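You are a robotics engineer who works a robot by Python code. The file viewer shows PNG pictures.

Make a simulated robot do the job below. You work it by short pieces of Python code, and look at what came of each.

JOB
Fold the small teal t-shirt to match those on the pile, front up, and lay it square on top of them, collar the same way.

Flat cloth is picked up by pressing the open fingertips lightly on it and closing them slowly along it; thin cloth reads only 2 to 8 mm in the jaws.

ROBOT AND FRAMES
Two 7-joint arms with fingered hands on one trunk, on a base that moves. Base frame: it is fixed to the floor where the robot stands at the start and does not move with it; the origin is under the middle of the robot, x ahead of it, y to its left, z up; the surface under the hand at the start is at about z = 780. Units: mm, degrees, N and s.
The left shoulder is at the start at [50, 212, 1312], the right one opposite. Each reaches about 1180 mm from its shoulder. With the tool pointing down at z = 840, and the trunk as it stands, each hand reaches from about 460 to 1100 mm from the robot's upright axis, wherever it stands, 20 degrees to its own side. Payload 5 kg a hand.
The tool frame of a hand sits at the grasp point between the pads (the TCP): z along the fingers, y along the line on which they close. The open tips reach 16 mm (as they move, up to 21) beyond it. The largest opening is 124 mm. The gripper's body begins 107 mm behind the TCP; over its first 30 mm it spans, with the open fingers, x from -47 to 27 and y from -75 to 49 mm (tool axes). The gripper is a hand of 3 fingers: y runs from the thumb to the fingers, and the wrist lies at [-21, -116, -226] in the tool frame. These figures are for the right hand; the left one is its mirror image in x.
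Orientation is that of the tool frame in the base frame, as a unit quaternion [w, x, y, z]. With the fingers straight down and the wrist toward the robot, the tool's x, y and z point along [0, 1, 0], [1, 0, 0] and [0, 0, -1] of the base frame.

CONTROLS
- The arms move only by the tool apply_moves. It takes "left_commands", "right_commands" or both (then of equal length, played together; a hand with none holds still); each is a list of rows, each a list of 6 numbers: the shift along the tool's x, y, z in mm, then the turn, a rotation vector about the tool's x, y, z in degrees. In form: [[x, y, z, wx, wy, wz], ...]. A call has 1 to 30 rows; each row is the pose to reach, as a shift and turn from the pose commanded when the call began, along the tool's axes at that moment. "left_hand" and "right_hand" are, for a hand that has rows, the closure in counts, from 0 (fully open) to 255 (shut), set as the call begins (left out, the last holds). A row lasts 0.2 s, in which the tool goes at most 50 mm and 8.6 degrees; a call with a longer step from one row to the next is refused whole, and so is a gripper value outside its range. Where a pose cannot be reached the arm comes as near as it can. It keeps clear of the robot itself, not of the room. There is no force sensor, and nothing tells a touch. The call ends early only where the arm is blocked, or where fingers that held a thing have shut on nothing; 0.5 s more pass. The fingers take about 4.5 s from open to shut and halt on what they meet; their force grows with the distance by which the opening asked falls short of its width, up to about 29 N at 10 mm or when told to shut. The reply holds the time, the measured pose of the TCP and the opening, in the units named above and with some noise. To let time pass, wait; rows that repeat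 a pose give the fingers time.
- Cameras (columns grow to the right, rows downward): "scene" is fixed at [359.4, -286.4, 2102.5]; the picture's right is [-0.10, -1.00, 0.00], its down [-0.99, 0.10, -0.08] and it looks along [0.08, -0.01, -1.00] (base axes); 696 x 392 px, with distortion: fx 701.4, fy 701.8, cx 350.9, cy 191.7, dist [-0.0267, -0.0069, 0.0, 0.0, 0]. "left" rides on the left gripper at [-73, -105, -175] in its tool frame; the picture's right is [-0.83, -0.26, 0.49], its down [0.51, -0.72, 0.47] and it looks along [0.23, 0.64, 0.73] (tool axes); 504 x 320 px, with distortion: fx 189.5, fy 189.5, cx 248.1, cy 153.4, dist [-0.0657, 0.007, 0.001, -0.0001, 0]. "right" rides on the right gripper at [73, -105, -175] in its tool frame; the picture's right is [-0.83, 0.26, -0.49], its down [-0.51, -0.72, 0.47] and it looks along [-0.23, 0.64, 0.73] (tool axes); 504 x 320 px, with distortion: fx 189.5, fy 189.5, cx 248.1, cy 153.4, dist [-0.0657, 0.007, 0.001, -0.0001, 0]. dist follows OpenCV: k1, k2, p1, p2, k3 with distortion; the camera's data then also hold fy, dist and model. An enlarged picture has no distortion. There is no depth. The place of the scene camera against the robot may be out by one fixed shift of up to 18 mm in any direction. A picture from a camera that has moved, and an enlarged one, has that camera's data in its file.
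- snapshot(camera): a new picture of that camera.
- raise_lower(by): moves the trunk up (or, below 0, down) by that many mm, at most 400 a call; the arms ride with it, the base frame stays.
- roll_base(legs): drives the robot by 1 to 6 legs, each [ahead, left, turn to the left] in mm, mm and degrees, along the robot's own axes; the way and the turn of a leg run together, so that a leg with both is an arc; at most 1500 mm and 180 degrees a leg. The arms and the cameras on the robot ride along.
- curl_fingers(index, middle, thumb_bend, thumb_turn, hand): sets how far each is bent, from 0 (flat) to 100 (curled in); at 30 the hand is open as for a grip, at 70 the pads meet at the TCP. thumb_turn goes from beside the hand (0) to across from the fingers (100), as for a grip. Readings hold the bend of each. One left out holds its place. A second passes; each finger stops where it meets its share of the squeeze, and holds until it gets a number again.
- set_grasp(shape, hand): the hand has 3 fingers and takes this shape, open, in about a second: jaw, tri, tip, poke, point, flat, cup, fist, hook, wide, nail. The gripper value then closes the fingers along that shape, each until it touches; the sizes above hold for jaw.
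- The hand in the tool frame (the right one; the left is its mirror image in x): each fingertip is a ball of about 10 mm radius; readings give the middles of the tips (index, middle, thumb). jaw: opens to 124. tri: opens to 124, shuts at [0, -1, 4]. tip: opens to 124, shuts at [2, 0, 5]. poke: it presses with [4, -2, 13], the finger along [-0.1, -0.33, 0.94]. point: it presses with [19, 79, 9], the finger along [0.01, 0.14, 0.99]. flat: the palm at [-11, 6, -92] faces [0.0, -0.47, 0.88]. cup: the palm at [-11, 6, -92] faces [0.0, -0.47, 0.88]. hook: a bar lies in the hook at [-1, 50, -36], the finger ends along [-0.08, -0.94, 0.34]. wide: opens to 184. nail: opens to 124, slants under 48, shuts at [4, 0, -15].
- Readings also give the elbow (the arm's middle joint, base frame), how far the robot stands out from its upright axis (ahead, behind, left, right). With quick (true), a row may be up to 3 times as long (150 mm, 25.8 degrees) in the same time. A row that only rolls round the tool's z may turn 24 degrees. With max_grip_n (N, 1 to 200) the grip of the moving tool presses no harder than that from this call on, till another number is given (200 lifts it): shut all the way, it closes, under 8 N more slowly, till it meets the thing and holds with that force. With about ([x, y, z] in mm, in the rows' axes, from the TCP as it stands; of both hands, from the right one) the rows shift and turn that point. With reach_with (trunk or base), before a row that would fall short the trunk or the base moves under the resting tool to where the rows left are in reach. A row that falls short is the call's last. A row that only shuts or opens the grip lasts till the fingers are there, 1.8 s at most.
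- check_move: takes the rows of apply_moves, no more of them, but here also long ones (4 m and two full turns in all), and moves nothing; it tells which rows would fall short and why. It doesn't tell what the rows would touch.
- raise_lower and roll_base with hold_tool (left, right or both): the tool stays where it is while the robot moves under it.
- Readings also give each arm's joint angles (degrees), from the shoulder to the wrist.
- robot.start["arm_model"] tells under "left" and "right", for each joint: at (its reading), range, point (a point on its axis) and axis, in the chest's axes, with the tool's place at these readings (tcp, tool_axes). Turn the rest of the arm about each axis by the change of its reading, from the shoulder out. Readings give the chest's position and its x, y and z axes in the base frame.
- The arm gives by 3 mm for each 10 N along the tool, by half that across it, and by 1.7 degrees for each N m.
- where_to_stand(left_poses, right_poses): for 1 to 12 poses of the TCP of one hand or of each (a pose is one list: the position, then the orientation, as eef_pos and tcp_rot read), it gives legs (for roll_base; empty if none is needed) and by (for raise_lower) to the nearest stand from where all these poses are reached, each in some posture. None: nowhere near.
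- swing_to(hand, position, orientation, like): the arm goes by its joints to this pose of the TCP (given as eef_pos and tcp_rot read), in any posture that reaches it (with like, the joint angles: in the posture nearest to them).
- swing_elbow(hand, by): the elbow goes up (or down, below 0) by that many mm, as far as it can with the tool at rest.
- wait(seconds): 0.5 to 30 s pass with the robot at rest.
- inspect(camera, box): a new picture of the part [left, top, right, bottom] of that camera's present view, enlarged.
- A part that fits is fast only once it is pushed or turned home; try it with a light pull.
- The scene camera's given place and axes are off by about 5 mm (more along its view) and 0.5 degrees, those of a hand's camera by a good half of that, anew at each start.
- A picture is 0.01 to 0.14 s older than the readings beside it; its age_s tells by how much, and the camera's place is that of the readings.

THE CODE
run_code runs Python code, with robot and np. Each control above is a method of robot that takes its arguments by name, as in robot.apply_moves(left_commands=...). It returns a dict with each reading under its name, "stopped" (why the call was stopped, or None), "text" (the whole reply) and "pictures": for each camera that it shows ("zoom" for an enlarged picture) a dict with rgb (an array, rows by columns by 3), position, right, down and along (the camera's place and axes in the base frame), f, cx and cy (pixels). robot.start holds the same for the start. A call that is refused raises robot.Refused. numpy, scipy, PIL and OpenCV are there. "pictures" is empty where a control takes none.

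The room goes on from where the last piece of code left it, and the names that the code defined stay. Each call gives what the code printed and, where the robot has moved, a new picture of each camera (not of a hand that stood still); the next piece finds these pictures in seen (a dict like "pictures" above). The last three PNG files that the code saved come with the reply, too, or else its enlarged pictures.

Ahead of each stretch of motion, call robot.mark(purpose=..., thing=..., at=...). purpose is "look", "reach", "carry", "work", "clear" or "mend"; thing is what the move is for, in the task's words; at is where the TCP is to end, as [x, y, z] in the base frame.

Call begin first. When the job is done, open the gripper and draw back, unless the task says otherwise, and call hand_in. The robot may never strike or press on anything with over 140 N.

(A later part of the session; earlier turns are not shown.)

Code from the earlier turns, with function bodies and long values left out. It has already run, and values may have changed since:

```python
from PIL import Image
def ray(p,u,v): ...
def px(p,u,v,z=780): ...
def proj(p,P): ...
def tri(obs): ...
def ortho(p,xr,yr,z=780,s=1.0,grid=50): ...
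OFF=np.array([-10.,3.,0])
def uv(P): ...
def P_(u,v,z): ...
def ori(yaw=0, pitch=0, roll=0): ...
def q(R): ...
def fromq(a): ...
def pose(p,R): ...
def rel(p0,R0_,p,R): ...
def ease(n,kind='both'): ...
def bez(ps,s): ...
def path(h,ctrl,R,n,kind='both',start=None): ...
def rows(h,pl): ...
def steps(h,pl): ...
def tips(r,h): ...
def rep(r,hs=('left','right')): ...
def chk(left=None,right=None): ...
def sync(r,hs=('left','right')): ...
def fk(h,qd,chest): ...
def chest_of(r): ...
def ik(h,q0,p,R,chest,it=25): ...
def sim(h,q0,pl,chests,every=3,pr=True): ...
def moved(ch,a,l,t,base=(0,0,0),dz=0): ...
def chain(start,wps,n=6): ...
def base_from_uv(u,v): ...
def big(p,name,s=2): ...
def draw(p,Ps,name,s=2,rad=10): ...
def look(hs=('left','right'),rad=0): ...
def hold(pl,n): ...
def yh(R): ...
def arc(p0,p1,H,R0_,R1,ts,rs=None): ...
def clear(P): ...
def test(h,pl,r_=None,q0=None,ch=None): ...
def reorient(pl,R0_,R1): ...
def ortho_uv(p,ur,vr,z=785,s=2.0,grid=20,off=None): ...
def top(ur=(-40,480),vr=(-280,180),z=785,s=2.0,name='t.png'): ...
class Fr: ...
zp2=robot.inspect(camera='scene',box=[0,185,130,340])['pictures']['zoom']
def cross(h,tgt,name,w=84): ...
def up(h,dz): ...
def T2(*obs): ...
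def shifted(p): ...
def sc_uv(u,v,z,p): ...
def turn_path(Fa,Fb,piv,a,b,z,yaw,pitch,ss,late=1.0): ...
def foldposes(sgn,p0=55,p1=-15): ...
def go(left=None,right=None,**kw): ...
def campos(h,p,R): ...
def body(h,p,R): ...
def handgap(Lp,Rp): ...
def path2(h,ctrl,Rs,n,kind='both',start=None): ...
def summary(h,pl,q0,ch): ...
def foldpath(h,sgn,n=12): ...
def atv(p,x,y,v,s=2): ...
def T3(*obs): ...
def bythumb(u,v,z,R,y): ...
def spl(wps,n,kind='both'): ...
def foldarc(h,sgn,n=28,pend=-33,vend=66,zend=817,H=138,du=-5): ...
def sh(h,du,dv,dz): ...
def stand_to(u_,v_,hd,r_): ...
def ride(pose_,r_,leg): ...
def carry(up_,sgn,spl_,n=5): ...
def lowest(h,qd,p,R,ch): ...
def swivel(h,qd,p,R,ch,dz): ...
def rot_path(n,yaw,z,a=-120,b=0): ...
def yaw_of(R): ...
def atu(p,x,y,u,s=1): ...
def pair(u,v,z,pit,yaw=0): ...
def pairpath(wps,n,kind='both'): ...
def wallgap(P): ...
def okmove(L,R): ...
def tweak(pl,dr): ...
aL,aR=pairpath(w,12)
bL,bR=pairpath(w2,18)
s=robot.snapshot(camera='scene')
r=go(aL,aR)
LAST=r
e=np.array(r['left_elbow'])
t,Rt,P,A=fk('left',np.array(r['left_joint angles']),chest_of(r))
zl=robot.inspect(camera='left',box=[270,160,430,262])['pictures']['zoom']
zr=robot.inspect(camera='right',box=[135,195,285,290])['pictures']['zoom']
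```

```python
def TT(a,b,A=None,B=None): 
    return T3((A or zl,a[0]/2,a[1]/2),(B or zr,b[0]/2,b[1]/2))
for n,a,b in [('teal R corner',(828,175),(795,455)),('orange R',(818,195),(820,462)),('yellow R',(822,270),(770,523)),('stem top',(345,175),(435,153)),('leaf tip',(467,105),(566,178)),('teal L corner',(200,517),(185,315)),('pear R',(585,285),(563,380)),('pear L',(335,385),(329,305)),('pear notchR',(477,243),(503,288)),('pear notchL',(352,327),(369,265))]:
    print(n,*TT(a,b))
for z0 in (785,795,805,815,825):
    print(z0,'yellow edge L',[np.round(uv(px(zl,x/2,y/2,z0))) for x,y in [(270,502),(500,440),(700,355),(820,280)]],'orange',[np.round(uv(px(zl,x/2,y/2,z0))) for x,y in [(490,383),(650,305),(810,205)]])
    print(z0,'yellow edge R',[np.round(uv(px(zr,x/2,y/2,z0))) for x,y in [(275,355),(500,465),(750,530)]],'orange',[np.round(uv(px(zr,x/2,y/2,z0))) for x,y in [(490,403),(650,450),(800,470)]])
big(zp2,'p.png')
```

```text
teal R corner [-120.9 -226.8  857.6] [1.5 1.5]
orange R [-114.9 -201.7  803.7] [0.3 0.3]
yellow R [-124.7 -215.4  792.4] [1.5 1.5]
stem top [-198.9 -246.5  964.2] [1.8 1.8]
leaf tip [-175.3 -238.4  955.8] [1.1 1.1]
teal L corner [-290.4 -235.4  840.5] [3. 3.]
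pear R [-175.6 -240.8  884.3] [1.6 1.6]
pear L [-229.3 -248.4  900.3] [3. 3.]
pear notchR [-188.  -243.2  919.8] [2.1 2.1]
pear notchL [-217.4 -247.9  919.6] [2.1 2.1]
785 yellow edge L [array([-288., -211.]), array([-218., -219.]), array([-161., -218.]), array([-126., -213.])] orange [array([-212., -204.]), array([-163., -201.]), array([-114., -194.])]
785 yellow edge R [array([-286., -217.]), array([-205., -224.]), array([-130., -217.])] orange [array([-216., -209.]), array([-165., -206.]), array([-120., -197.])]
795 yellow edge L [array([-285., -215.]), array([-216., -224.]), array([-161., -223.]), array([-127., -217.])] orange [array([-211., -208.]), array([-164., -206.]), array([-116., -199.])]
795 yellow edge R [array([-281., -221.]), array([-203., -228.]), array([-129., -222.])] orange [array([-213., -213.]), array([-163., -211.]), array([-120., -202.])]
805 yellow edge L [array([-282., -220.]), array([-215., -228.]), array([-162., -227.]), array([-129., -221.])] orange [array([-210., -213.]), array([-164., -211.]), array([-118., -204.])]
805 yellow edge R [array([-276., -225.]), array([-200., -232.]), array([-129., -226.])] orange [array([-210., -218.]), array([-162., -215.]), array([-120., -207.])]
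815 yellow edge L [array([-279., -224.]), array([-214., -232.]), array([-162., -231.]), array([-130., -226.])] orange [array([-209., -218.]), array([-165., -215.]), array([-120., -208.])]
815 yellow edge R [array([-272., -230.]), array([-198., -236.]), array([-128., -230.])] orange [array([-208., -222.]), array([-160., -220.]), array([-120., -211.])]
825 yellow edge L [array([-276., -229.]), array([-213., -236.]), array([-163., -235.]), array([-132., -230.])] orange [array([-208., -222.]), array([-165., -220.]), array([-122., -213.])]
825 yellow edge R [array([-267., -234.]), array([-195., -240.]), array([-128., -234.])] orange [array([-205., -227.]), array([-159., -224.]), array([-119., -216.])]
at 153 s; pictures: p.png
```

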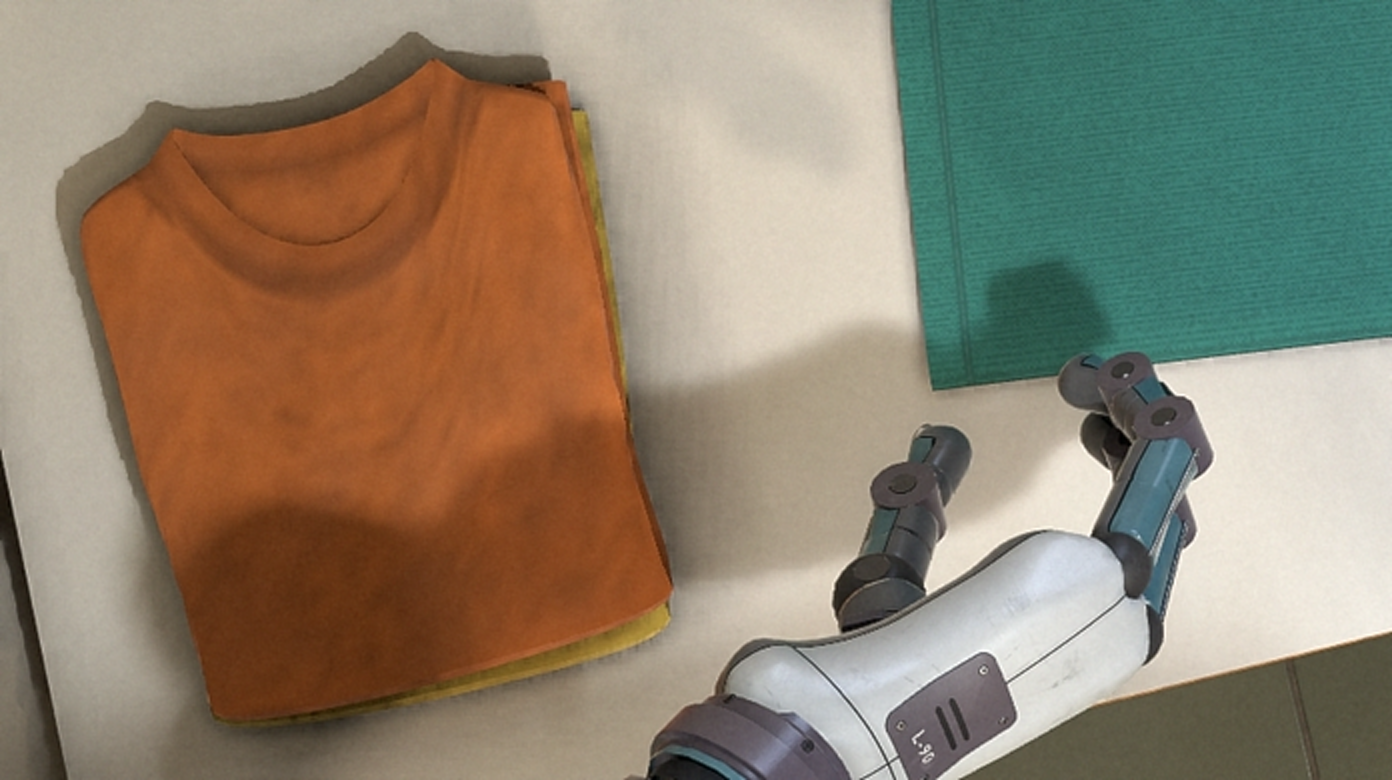

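```python
W=[(-208,-226,1008,15,1.5),(-207.5,-214,980,12,1.5),(-207.5,-185,964,4,1.5),(-207.5,-135,936,-9,1.5),(-208.5,-85,888,-24,1.5)]
bL,bR=pairpath(W,14)
print(steps('left',bL),steps('right',bR))
print(robot.check_move(left_commands=rows('left',bL),right_commands=rows('right',bR))['text'][:400])
ch=chest_of(LAST)
for h,pl in (('left',bL),('right',bR)):
    qd,out=sim(h,LAST[h+'_joint angles'],pl,ch,every=3)
    if h=='left': print('wallgap',[round(wallgap(P)) for _,P in out])
fin=pair(-210,-42,842,-35,1.5)
qd,out=sim('left',LAST['left_joint angles'],bL+[fin[0]],ch,pr=False); print(qd.round(),wallgap(out[-1][1]),[ (uv(p).round(),p[2].round()) for p in out[-1][1]])
```

```text
(np.float64(18.5), np.float64(4.3)) (np.float64(18.5), np.float64(4.3))
every row is in reach
left fingertips at the last pose, as now bent (base frame): [[384.0, 307.0, 880.0], [381.0, 332.0, 883.0], [364.0, 314.0, 890.0]]
right fingertips at the last pose, as now bent (base frame): [[407.0, 197.0, 885.0], [406.0, 175.0, 874.0], [387.0, 184.0, 890.0]]
left 3 [ 35.  28.   7. 115.  37. -81. -11.] elbow uvz [-173. -722.] 916.0 wrist [-267. -377.] 1178.0 e0.001
left 6 [ 44.  28.  -2. 105.  34. -89. -10.] elbow uvz [-190. -657.] 942.0 wrist [-269. -293.] 1182.0 e0.000
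left 9 [ 55.  26. -11.  91.  30. -95. -10.] elbow uvz [-192. -585.] 976.0 wrist [-270. -197.] 1174.0 e0.000
left 12 [ 62.  23. -16.  77.  28. -97. -12.] elbow uvz [-183. -532.] 1004.0 wrist [-272. -124.] 1152.0 e0.000
left 14 [ 64.  22. -18.  72.  27. -97. -13.] elbow uvz [-179. -514.] 1014.0 wrist [-272. -100.] 1142.0 e0.001
wallgap [34, 31, 29, 28, 25, 24, 25, 27, 28, 30, 34, 41, 42, 42]
right 3 [ 49.  -1. -53. 110. -16. -87.  78.] elbow uvz [ 370. -403.] 905.0 wrist [  -6. -362.] 1137.0 e0.001
right 6 [ 51.  -2. -45. 103.  -4. -87.  76.] elbow uvz [ 360. -391.] 915.0 wrist [  -7. -286.] 1140.0 e0.000
right 9 [ 54.  -3. -38.  94.   7. -87.  73.] elbow uvz [ 345. -374.] 931.0 wrist [  -8. -198.] 1133.0 e0.000
right 12 [ 56.  -4. -33.  84.  15. -86.  71.] elbow uvz [ 332. -360.] 946.0 wrist [  -9. -132.] 1113.0 e0.000
right 14 [ 57.  -5. -31.  80.  17. -86.  70.] elbow uvz [ 327. -355.] 952.0 wrist [ -10. -111.] 1104.0 e0.000
[ 76.  15. -24.  45.  24. -93. -17.] 38.90847753141634 [(array([ 172., -746.]), np.float64(1311.0)), (array([  94., -775.]), np.float64(1311.0)), (array([  20., -679.]), np.float64(1233.0)), (array([-147., -432.]), np.float64(1076.0)), (array([-200., -297.]), np.float64(1061.0)), (array([-275.,   -9.]), np.float64(1094.0)), (array([-280.,   -7.]), np.float64(1039.0))]
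at 153 s; pictures: scene
```

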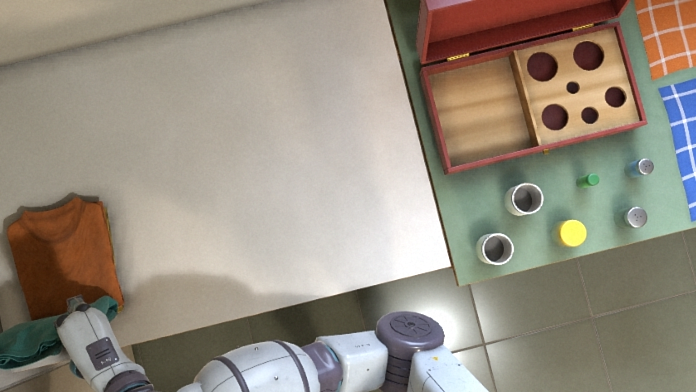

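```python
r=go(bL,bR); LAST=r
e=np.array(r['left_elbow']); print('left elbow uv',uv(e),e[2])
t,Rt,P,A=fk('left',np.array(r['left_joint angles']),chest_of(r)); print('wallgap',wallgap(P))
zl=robot.inspect(camera='left',box=[240,130,460,270])['pictures']['zoom']; big(zl,'l.png')
zr=robot.inspect(camera='right',box=[80,150,300,290])['pictures']['zoom']; big(zr,'r.png')
zs=top((-360,-40),(-300,60),815,2.5)
```

```text
t 156.1 stopped None
left pos [382.9 317.  887.2] uv [-275.6  -86. ] err [ 0.6  0.7 -0.8] rot err [ 0.  -0.  -0.1] open 0.0 bend [70.0, 71.0, 69.0, 100.0]
   tips tool [[-8.5, 2.4, 4.8], [15.4, 1.1, 5.1], [-0.4, -18.1, 4.9]] uvz [[-267.6, -85.9, 881.0], [-291.4, -86.8, 883.6], [-275.2, -104.6, 890.1]]
   joints [64.3, 21.4, -18.0, 71.9, 27.0, -96.9, -12.7] elbow [-26.9, 161.0, 1015.0]
right pos [404.6 186.3 887.6] uv [-143.1  -82.8] err [ 0.3  1.1 -0.4] rot err [0.2 0.  0.1] open 0.0 bend [70.0, 71.0, 70.0, 100.0]
   tips tool [[8.8, 4.1, 4.9], [-15.5, 5.0, 5.9], [-0.8, -17.9, 4.9]] uvz [[-153.3, -79.3, 886.1], [-132.7, -83.2, 873.8], [-144.4, -101.1, 890.6]]
   joints [61.9, 1.5, -41.1, 80.2, 26.2, -82.2, 77.5] elbow [248.0, -346.0, 974.0]
left elbow uv [-178.50736005 -513.63525127] 1015.0
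wallgap 41.58246557915197
at 157 s; pictures: scene, right, left, l.png, r.png, t.png
```

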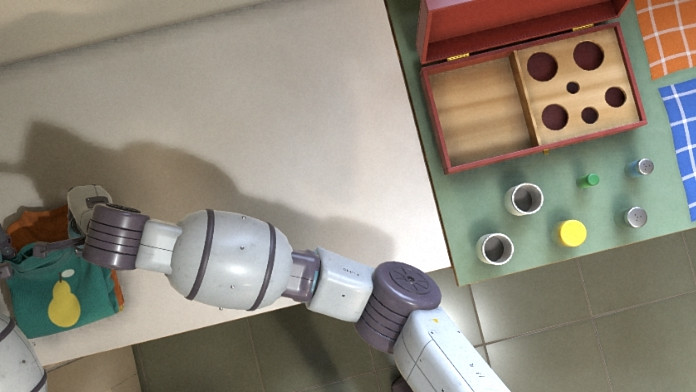

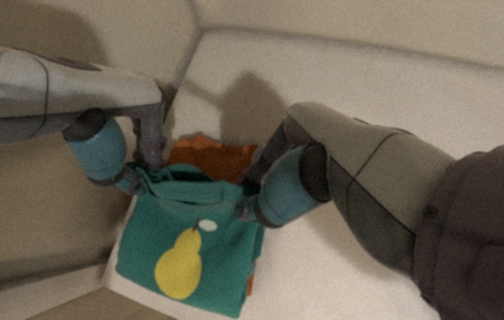

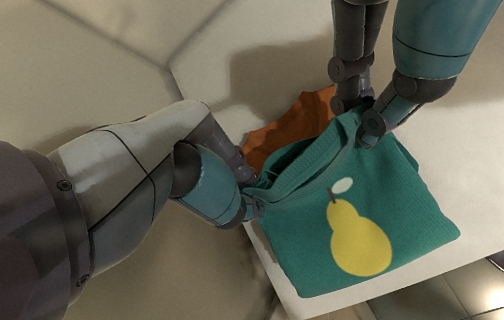

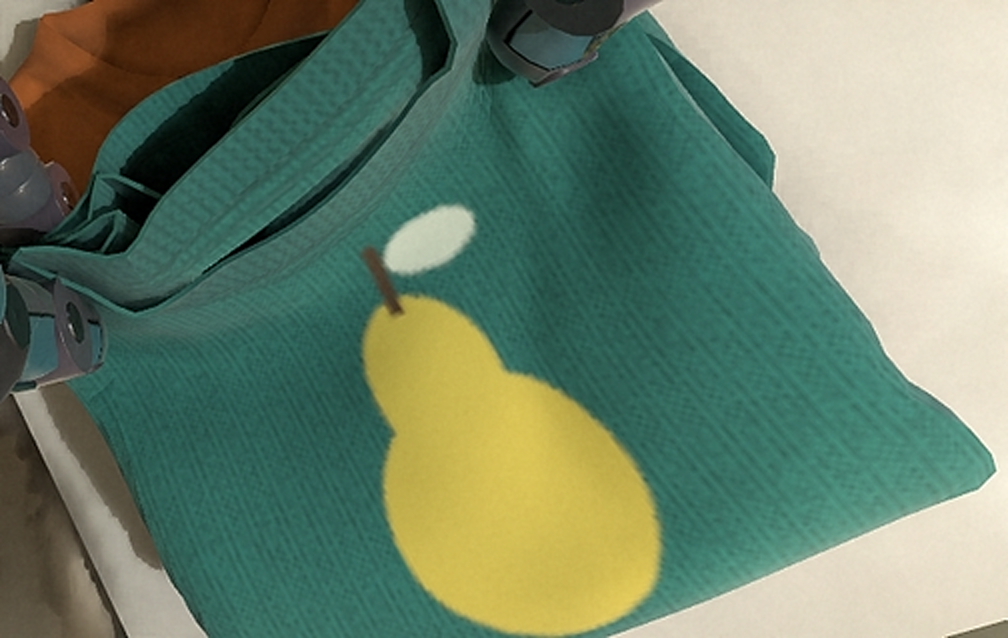

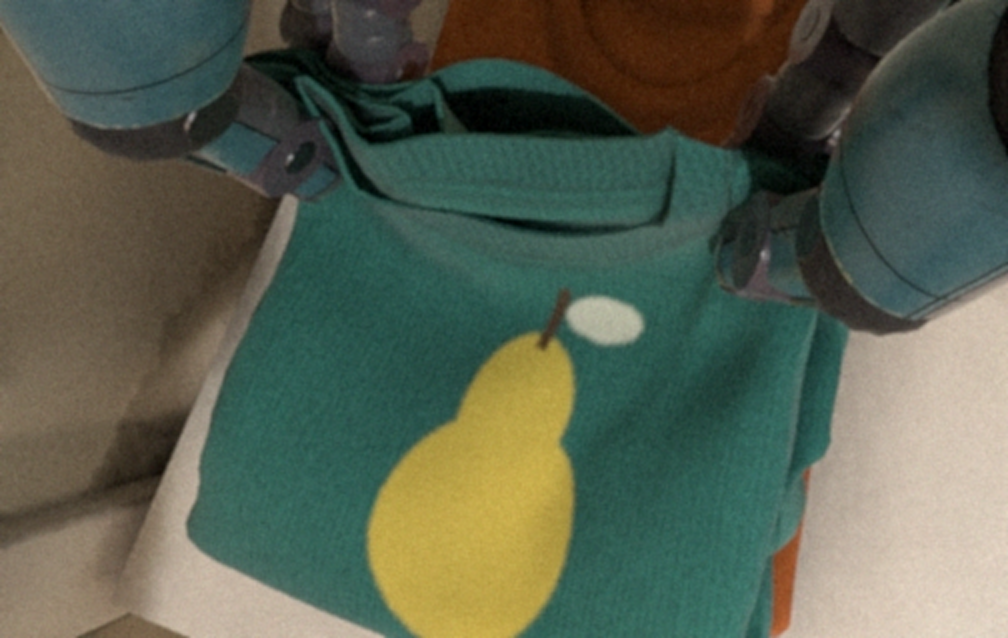

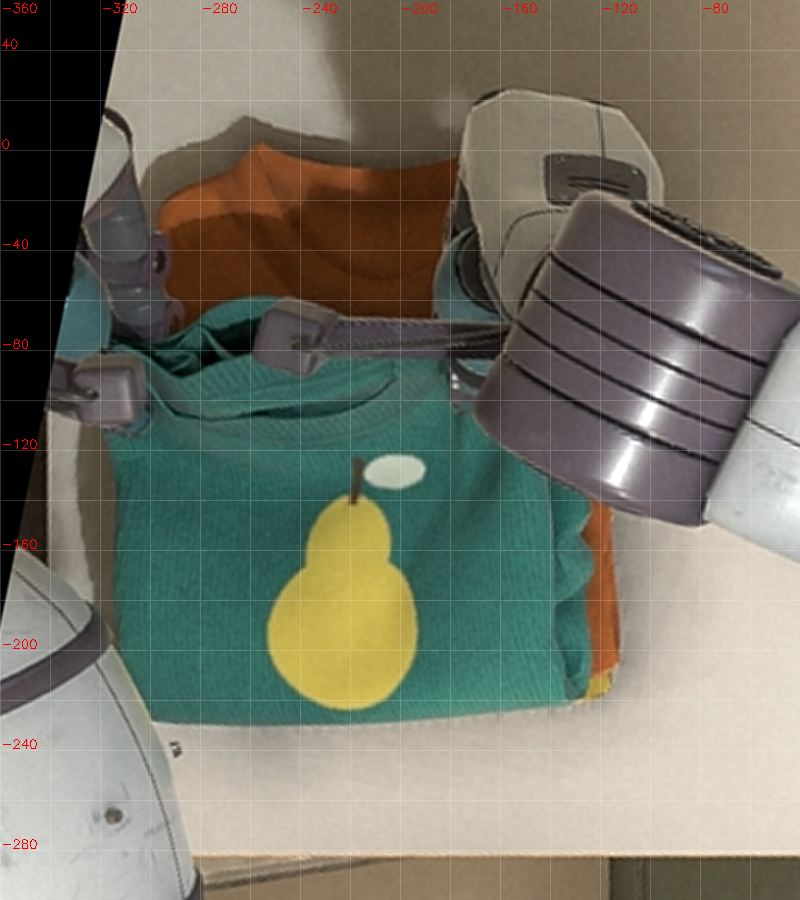

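```python
zl=robot.inspect(camera='left',box=[235,150,495,315])['pictures']['zoom']; big(zl,'l.png')
zr=robot.inspect(camera='right',box=[70,170,306,320])['pictures']['zoom']; big(zr,'r.png')
zs=robot.inspect(camera='scene',box=[0,225,200,345])['pictures']['zoom']; big(zs,'s.png')
```

```text
at 162 s; pictures: l.png, r.png, s.png
```

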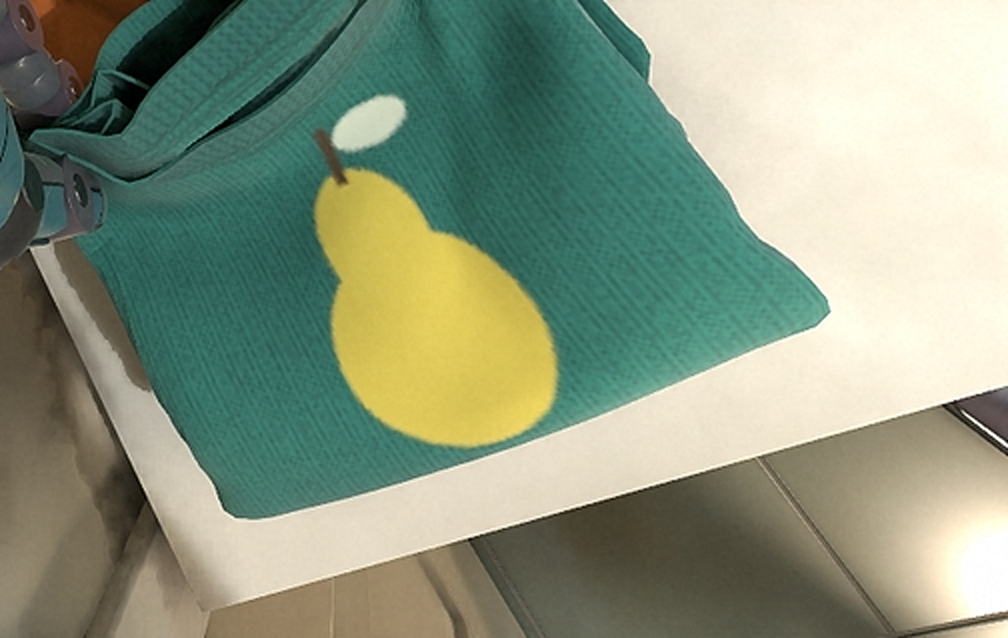

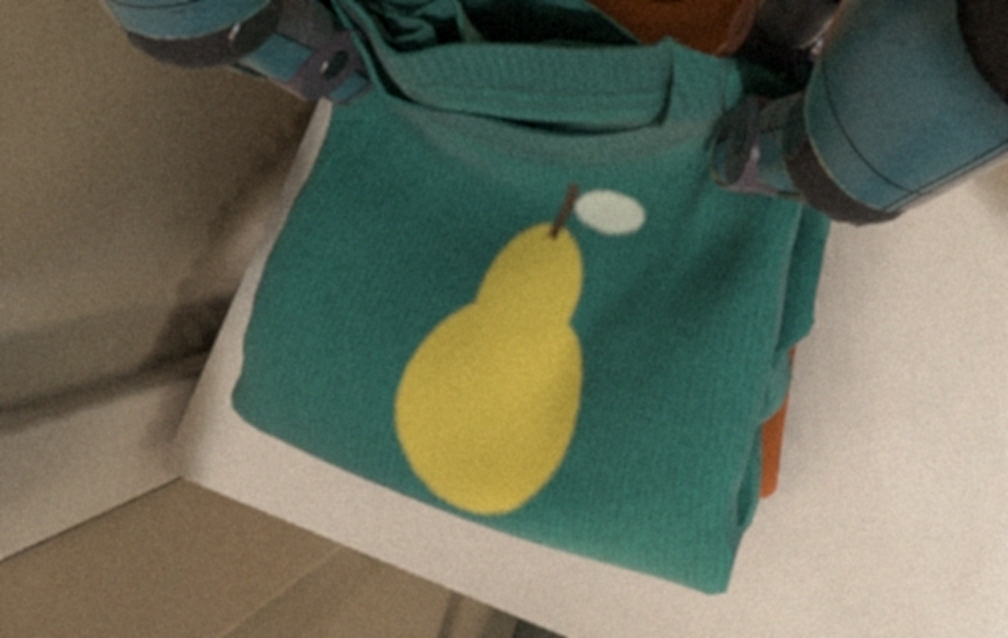

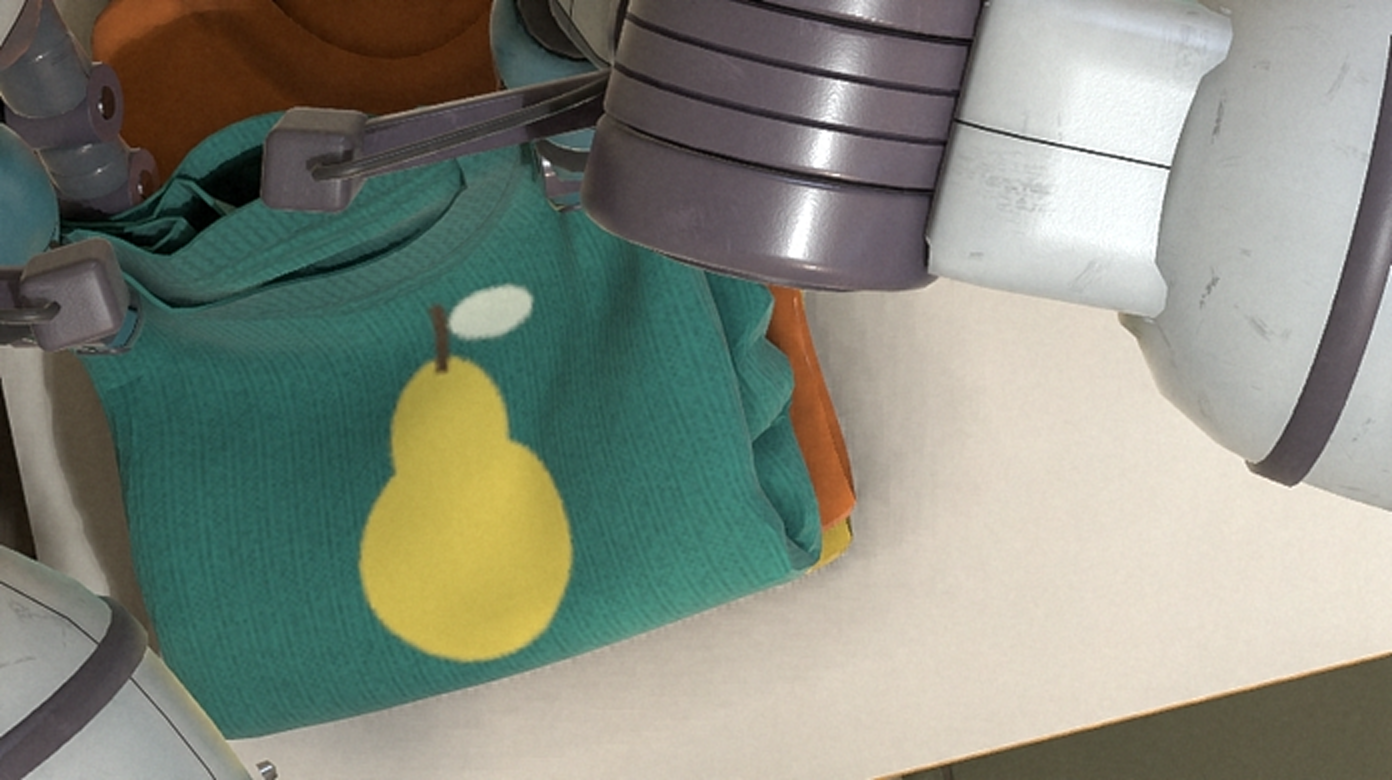

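```python
for n,a,b in [('teal R corner',(826,312),(722,590)),('teal L corner',(232,513),(236,408)),('stem top',(319,132),(573,186)),('stem base',(342,182),(553,237)),('leaf tip',(405,103),(645,215)),('pear notchR',(433,231),(571,322)),('pear notchL',(339,281),(474,303)),('pear bottom',(490,445),(478,513)),('table corner',(203,608),(178,465))]:
    print(n,*TT(a,b,zl,zr))
for n,p,z0 in [('R corner',(805,572),830),('L corner',(225,738),835),('stem base',(441,372),850),('pear bottom',(472,660),843),('orange R',(852,508),806),('yellow R',(848,545),792),('Ledge',(128,500),845),('Redge',(750,450),845)]:
    print(n,uv(px(zs,p[0]/2,p[1]/2,z0)+OFF).round(1))
Image.fromarray(ortho_uv(zp2,(-360,-40),(-300,60),810,2.5,off=OFF)).save('p.png')
```

```text
teal R corner [-121.8 -214.6  859.3] [1.5 1.5]
teal L corner [-296.6 -228.6  836.5] [2.8 2.8]
stem top [-197.8 -125.9  867. ] [2.1 2.1]
stem base [-200.5 -142.5  861.5] [2.3 2.3]
leaf tip [-172.8 -128.8  864.6] [1.1 1.1]
pear notchR [-186.5 -164.8  859.7] [1.6 1.6]
pear notchL [-216.9 -166.9  864.1] [2.3 2.3]
pear bottom [-210.5 -242.8  812.3] [1.8 1.8]
table corner [-383.8 -311.   731.4] [1.5 1.5]
R corner [-125.3 -220.9]
L corner [-289.6 -227.4]
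stem base [-204.5 -143.5]
pear bottom [-215.2 -222.5]
orange R [-116.8 -206.7]
yellow R [-124.8 -216.8]
Ledge [-297.8 -157.2]
Redge [-127.9 -184.4]
at 162 s; pictures: p.png
```

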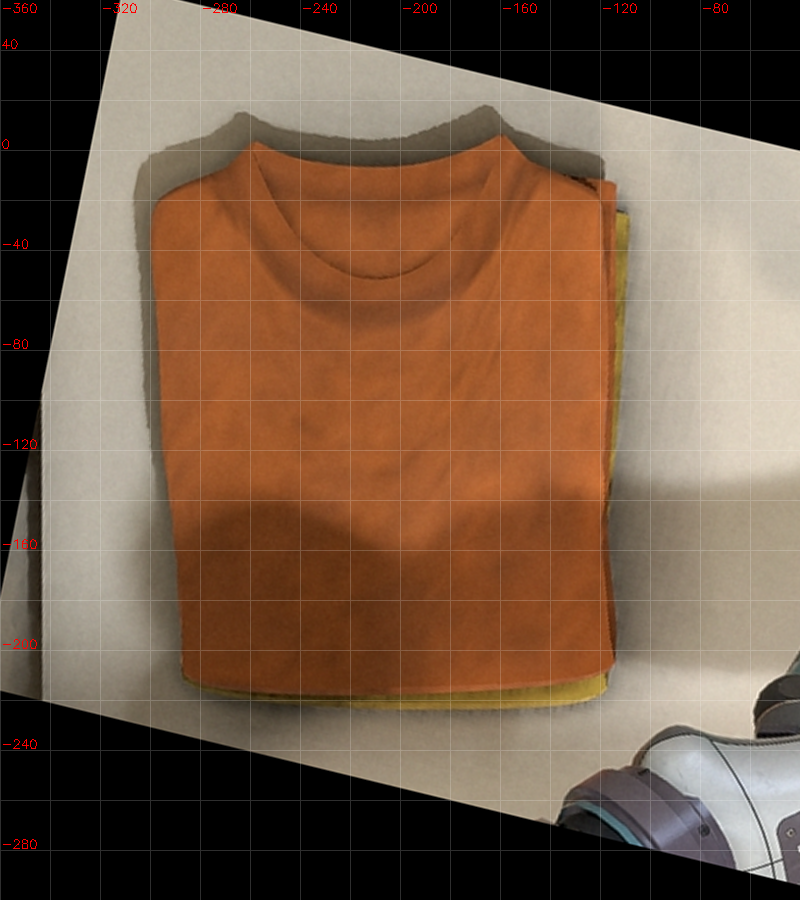

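```python
zl2=robot.inspect(camera='left',box=[225,85,425,212])['pictures']['zoom']; big(zl2,'l.png')
zr2=robot.inspect(camera='right',box=[110,130,290,245])['pictures']['zoom']; big(zr2,'r.png')
```

```text
at 166 s; pictures: l.png, r.png
```

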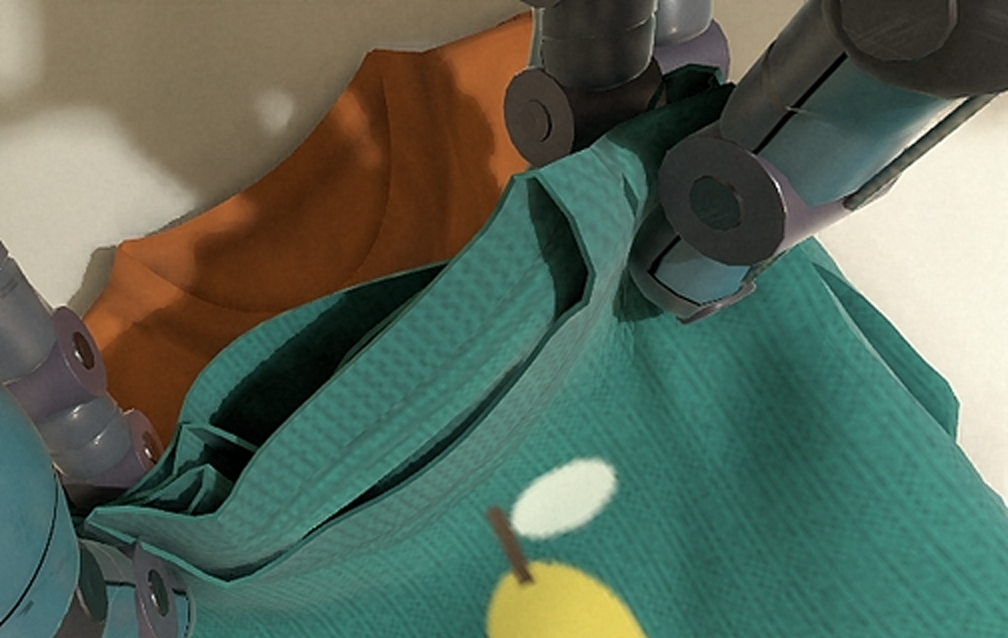

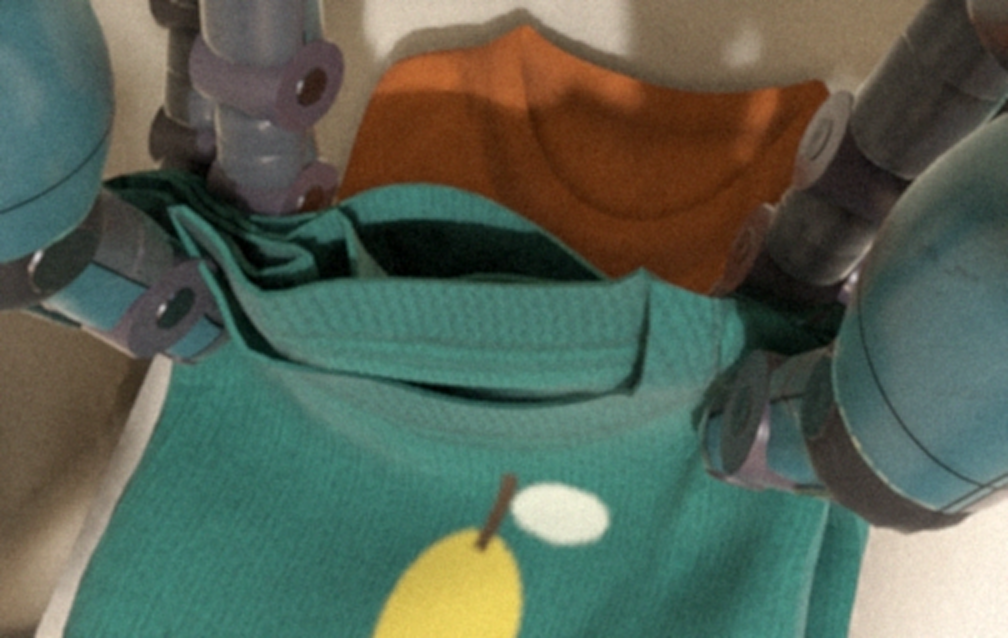

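```python
for n,a,b in [('teal neck R',(525,174),(643,270)),('teal neck L',(92,513),(178,208)),('front collar R kink',(590,275),(637,390)),('front collar L kink',(228,580),(245,347)),('stem top',(496,508),(509,476)),('orange neck R',(372,51),(822,82)),('orange neck L',(123,241),(525,26)),('hem top',(290,310),(420,185))]:
    print(n,*TT(a,b,zl2,zr2))
for n,p in [('orange neck R',(433,60)),('orange neck L',(176,129))]:
    print(n,T3((zp2,p[0]/2,p[1]/2),(zl2,*(np.array({'orange neck R':(372,51),'orange neck L':(123,241)}[n])/2))), uv(px(zp2,p[0]/2,p[1]/2,812)+OFF).round(1))
```

```text
teal neck R [-162.8  -81.4  938.7] [1.4 1.4]
teal neck L [-251.8  -91.5  935.3] [2.4 2.4]
front collar R kink [-161.6  -98.8  924.2] [2.9 2.9]
front collar L kink [-244.3 -112.7  910. ] [2.3 2.3]
stem top [-197.  -125.4  869.6] [2. 2.]
orange neck R [-159.8   -1.3  825. ] [1.6 1.6]
orange neck L [-249.    -9.1  836.6] [1.7 1.7]
hem top [-202.2  -79.6  945.1] [0. 0.]
orange neck R (array([-158.7,   15.4,  795.8]), array([2.3, 2.3])) [-158.5    5.3]
orange neck L (array([-265.6,   17.1,  779.7]), array([0.3, 0.3])) [-256.     2.7]
at 166 s; pictures: none, as the robot has not moved
```

```python
W=[(-208.5,-85,888,-24,1.5),(-206.5,-66,862,-32,1.5),(-205,-52,845,-38,1.5)]
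cL,cR=pairpath(W,7)
print(steps('left',cL),steps('right',cR))
ch=chest_of(LAST)
qd,out=sim('left',LAST['left_joint angles'],cL,ch,every=7); g=[round(wallgap(P)) for _,P in out]; print(g)
assert min(g)>20
robot.mark(purpose='carry',thing='folded teal t-shirt',at=[float(x) for x in cR[-1][0]])
r=go(cL,cR); LAST=r
zl=robot.inspect(camera='left',box=[235,130,504,320])['pictures']['zoom']; big(zl,'l.png')
zr=robot.inspect(camera='right',box=[40,140,310,320])['pictures']['zoom']; big(zr,'r.png')
zs=top((-360,-40),(-300,60),830,2.5)
```

```text
(np.float64(10.6), np.float64(2.7)) (np.float64(10.6), np.float64(2.7))
left 7 [ 76.  14. -25.  45.  23. -96. -17.] elbow uvz [-146. -430.] 1078.0 wrist [-270.   -5.] 1095.0 e0.000
[42, 42, 42, 43, 43, 43, 44]
t 168.2 stopped None
left pos [415.2 318.4 844. ] uv [-272.4  -53.8] err [-0.2  0.9 -1. ] rot err [ 0.1  0.3 -0.1] open 0.0 bend [70.0, 71.0, 69.0, 100.0]
   tips tool [[-8.5, 2.4, 4.8], [15.4, 1.1, 5.1], [-0.4, -18.1, 4.9]] uvz [[-264.4, -55.3, 838.1], [-288.2, -55.5, 840.6], [-272.1, -71.1, 851.3]]
   joints [76.2, 14.3, -24.6, 44.2, 23.2, -95.8, -17.1] elbow [61.9, 140.1, 1078.9]
right pos [437.4 187.1 845.7] uv [-139.3  -50.3] err [-0.1  0.8  0.7] rot err [0.  0.  0.3] open 0.0 bend [70.0, 71.0, 70.0, 100.0]
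   tips tool [[8.8, 4.1, 4.9], [-15.7, 4.0, 4.9], [-0.8, -17.9, 4.9]] uvz [[-149.5, -47.2, 843.3], [-128.0, -54.2, 833.7], [-140.5, -67.3, 853.1]]
   joints [65.8, -1.6, -35.5, 62.7, 36.8, -81.9, 70.3] elbow [257.0, -315.1, 1000.0]
at 169 s; pictures: scene, right, left, l.png, r.png, t.png
```

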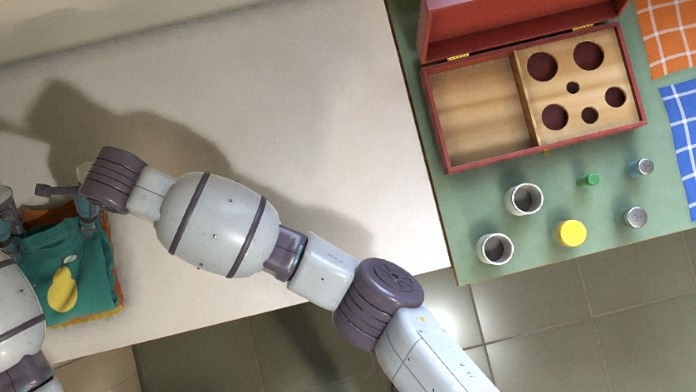

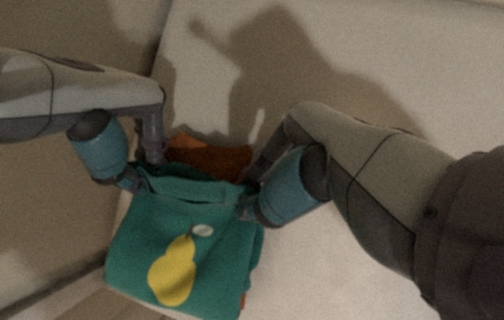

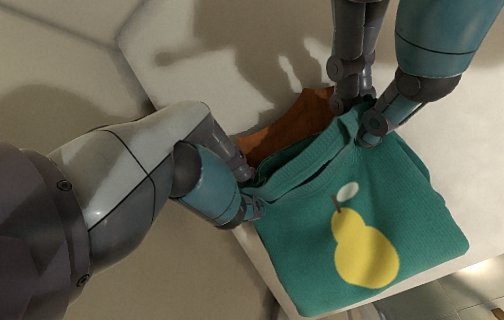

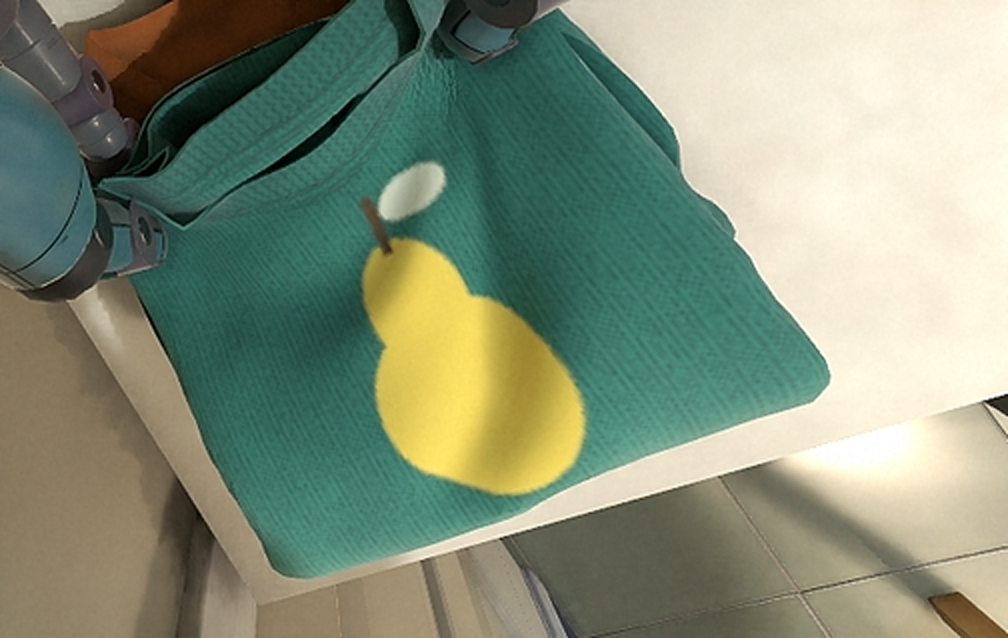

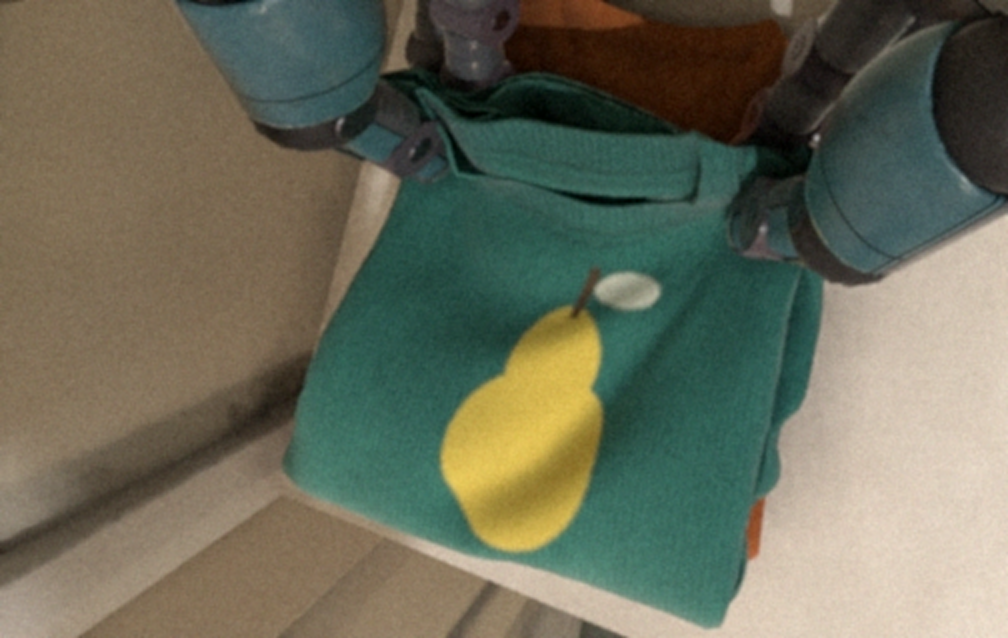

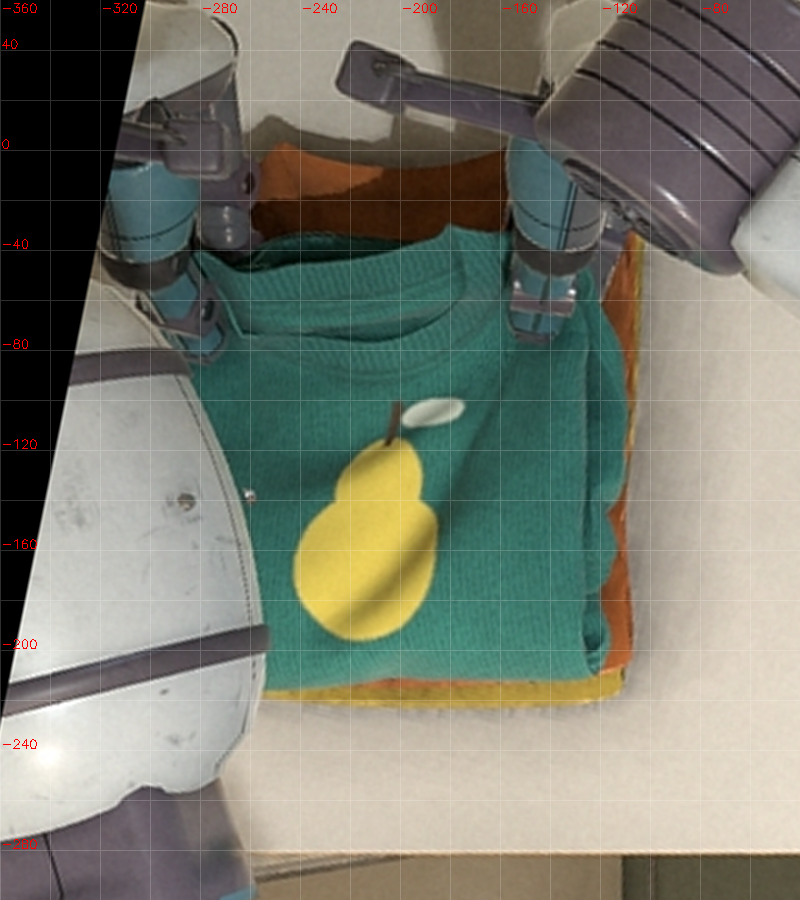

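```python
w1=[(-205,-52,845.3,-38),(-205,-52,846,-38),(-205,-51.5,847.5,-37.5),(-205,-51,849.5,-37),(-205,-50,852,-36),(-205,-48,854.5,-34.5),(-205,-45,857,-32.5),(-205,-40,859,-30),(-205,-32,861,-27),(-205,-22,863,-24),(-205,-10,866,-20.5),(-205,3,871,-17),(-205,15,880,-14),(-205,24,893,-11.5),(-205,29,908,-9.5),(-205,31,922,-8.5),(-205,31,930,-8)]
ps=[pair(*w,1.5) for w in w1]; dL=[a for a,_ in ps]; dR=[b for _,b in ps]
print(steps('left',dL),steps('right',dR))
ch=chest_of(LAST)
qd,out=sim('left',LAST['left_joint angles'],dL,ch,every=4); g=[round(wallgap(P)) for _,P in out]; print(g)
qd,out=sim('right',LAST['right_joint angles'],dR,ch,every=6)
print(robot.check_move(left_commands=rows('left',dL),right_commands=rows('right',dR))['text'][:400])
```

```text
(np.float64(15.8), np.float64(3.5)) (np.float64(15.8), np.float64(3.5))
left 4 [ 76.  15. -24.  46.  24. -96. -17.] elbow uvz [-147. -434.] 1076.0 wrist [-270.   -9.] 1100.0 e0.000
left 8 [ 72.  16. -22.  54.  24. -93. -15.] elbow uvz [-155. -453.] 1057.0 wrist [-270.  -29.] 1113.0 e0.000
left 12 [ 70.  16. -19.  58.  25. -84. -14.] elbow uvz [-154. -464.] 1043.0 wrist [-268.  -43.] 1121.0 e0.000
left 16 [ 70.  17. -17.  63.  26. -81. -14.] elbow uvz [-157. -465.] 1045.0 wrist [-267.  -52.] 1163.0 e0.001
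left 17 [ 71.  17. -17.  64.  26. -81. -13.] elbow uvz [-159. -465.] 1046.0 wrist [-267.  -54.] 1170.0 e0.000
[44, 44, 44, 44, 44, 44, 44, 44, 45, 45, 46, 46, 46, 47, 47, 47, 47]
right 6 [ 65.  -1. -36.  66.  35. -81.  71.] elbow uvz [ 339. -299.] 997.0 wrist [ -8. -34.] 1072.0 e0.000
right 12 [ 66.   2. -41.  69.  24. -72.  71.] elbow uvz [ 356. -291.] 998.0 wrist [ -6. -49.] 1081.0 e0.000
right 17 [ 68.   3. -42.  73.  20. -72.  72.] elbow uvz [ 361. -275.] 1014.0 wrist [ -5. -53.] 1129.0 e0.000
every row is in reach
left fingertips at the last pose, as now bent (base frame): [[501.0, 322.0, 923.0], [497.0, 345.0, 925.0], [479.0, 327.0, 927.0]]
right fingertips at the last pose, as now bent (base frame): [[522.0, 209.0, 929.0], [524.0, 189.0, 917.0], [502.0, 197.0, 927.0]]
at 173 s; pictures: scene
```

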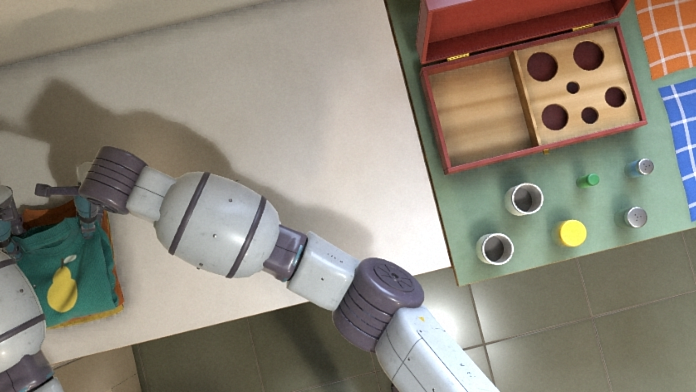

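```python
zs=top((-360,-40),(-300,60),830,2.5)
zr=robot.inspect(camera='right',box=[40,140,310,320])['pictures']['zoom']; big(zr,'r.png')
```

```text
at 177 s; pictures: t.png, r.png
```

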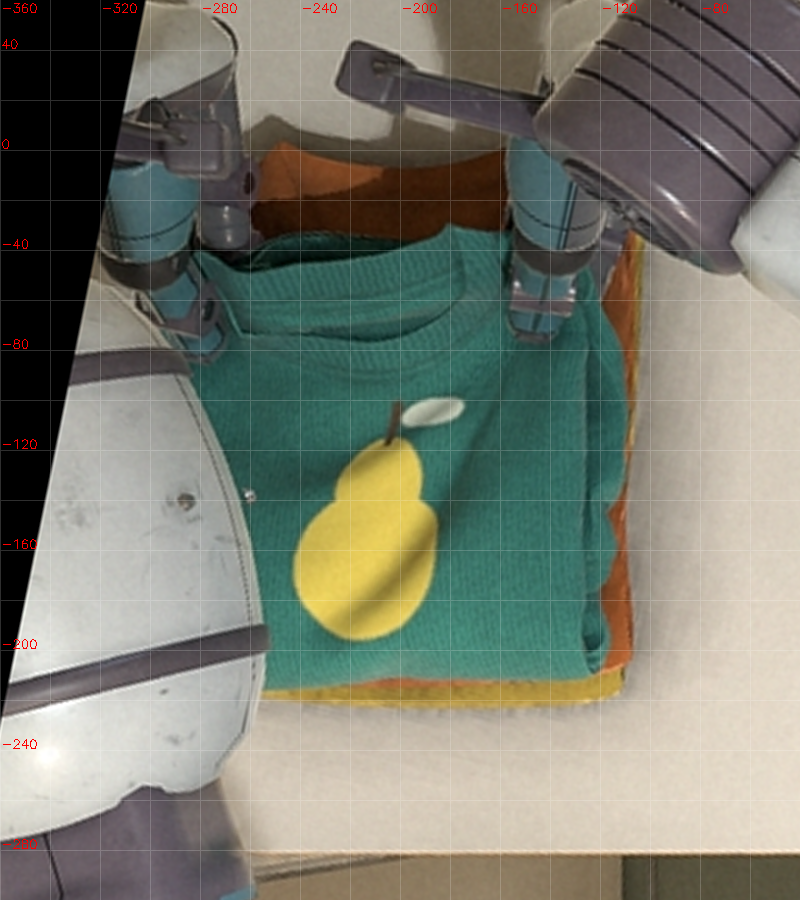

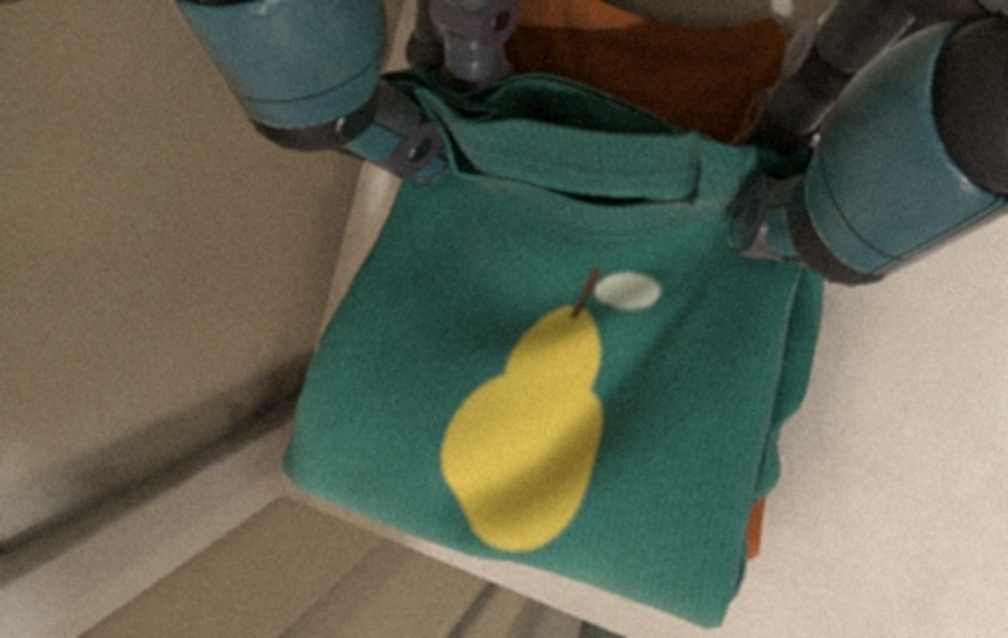

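```python
robot.mark(purpose='clear',thing='folded teal t-shirt',at=[float(x) for x in dR[-1][0]])
r=go(dL,dR,lh=170,rh=170); LAST=r
zl=robot.inspect(camera='left',box=[200,120,504,320])['pictures']['zoom']; big(zl,'l.png')
zr=robot.inspect(camera='right',box=[30,130,330,320])['pictures']['zoom']; big(zr,'r.png')
zs=top((-360,-40),(-300,60),830,2.5)
```

```text
t 182.3 stopped None
left pos [498.4 329.8 929.7] uv [-272.1   30.1] err [ 0.8  0.7 -0.3] rot err [ 0.   0.3 -0.2] open 42.1 bend [56.0, 57.0, 56.0, 100.0]
   tips tool [[-8.8, 31.2, 4.9], [14.8, 30.0, 5.6], [-0.1, -31.3, 4.4]] uvz [[-264.5, 60.4, 919.5], [-288.0, 58.9, 921.4], [-271.7, -1.5, 929.9]]
   joints [70.8, 16.7, -16.9, 63.4, 26.1, -81.1, -13.9] elbow [26.1, 147.9, 1046.9]
right pos [520.3 199.1 929. ] uv [-139.6   33.5] err [ 0.6  1.2 -1. ] rot err [-0.2  0.2  0.1] open 42.8 bend [57.0, 56.0, 56.0, 100.0]
   tips tool [[9.6, 30.7, 4.3], [-14.7, 31.5, 5.1], [0.1, -32.0, 4.2]] uvz [[-150.9, 63.7, 925.7], [-130.2, 63.3, 912.9], [-140.9, 1.3, 930.0]]
   joints [68.7, 3.0, -42.2, 72.8, 20.0, -71.5, 72.1] elbow [287.1, -338.9, 1016.0]
at 182 s; pictures: scene, right, left, l.png, r.png, t.png
```

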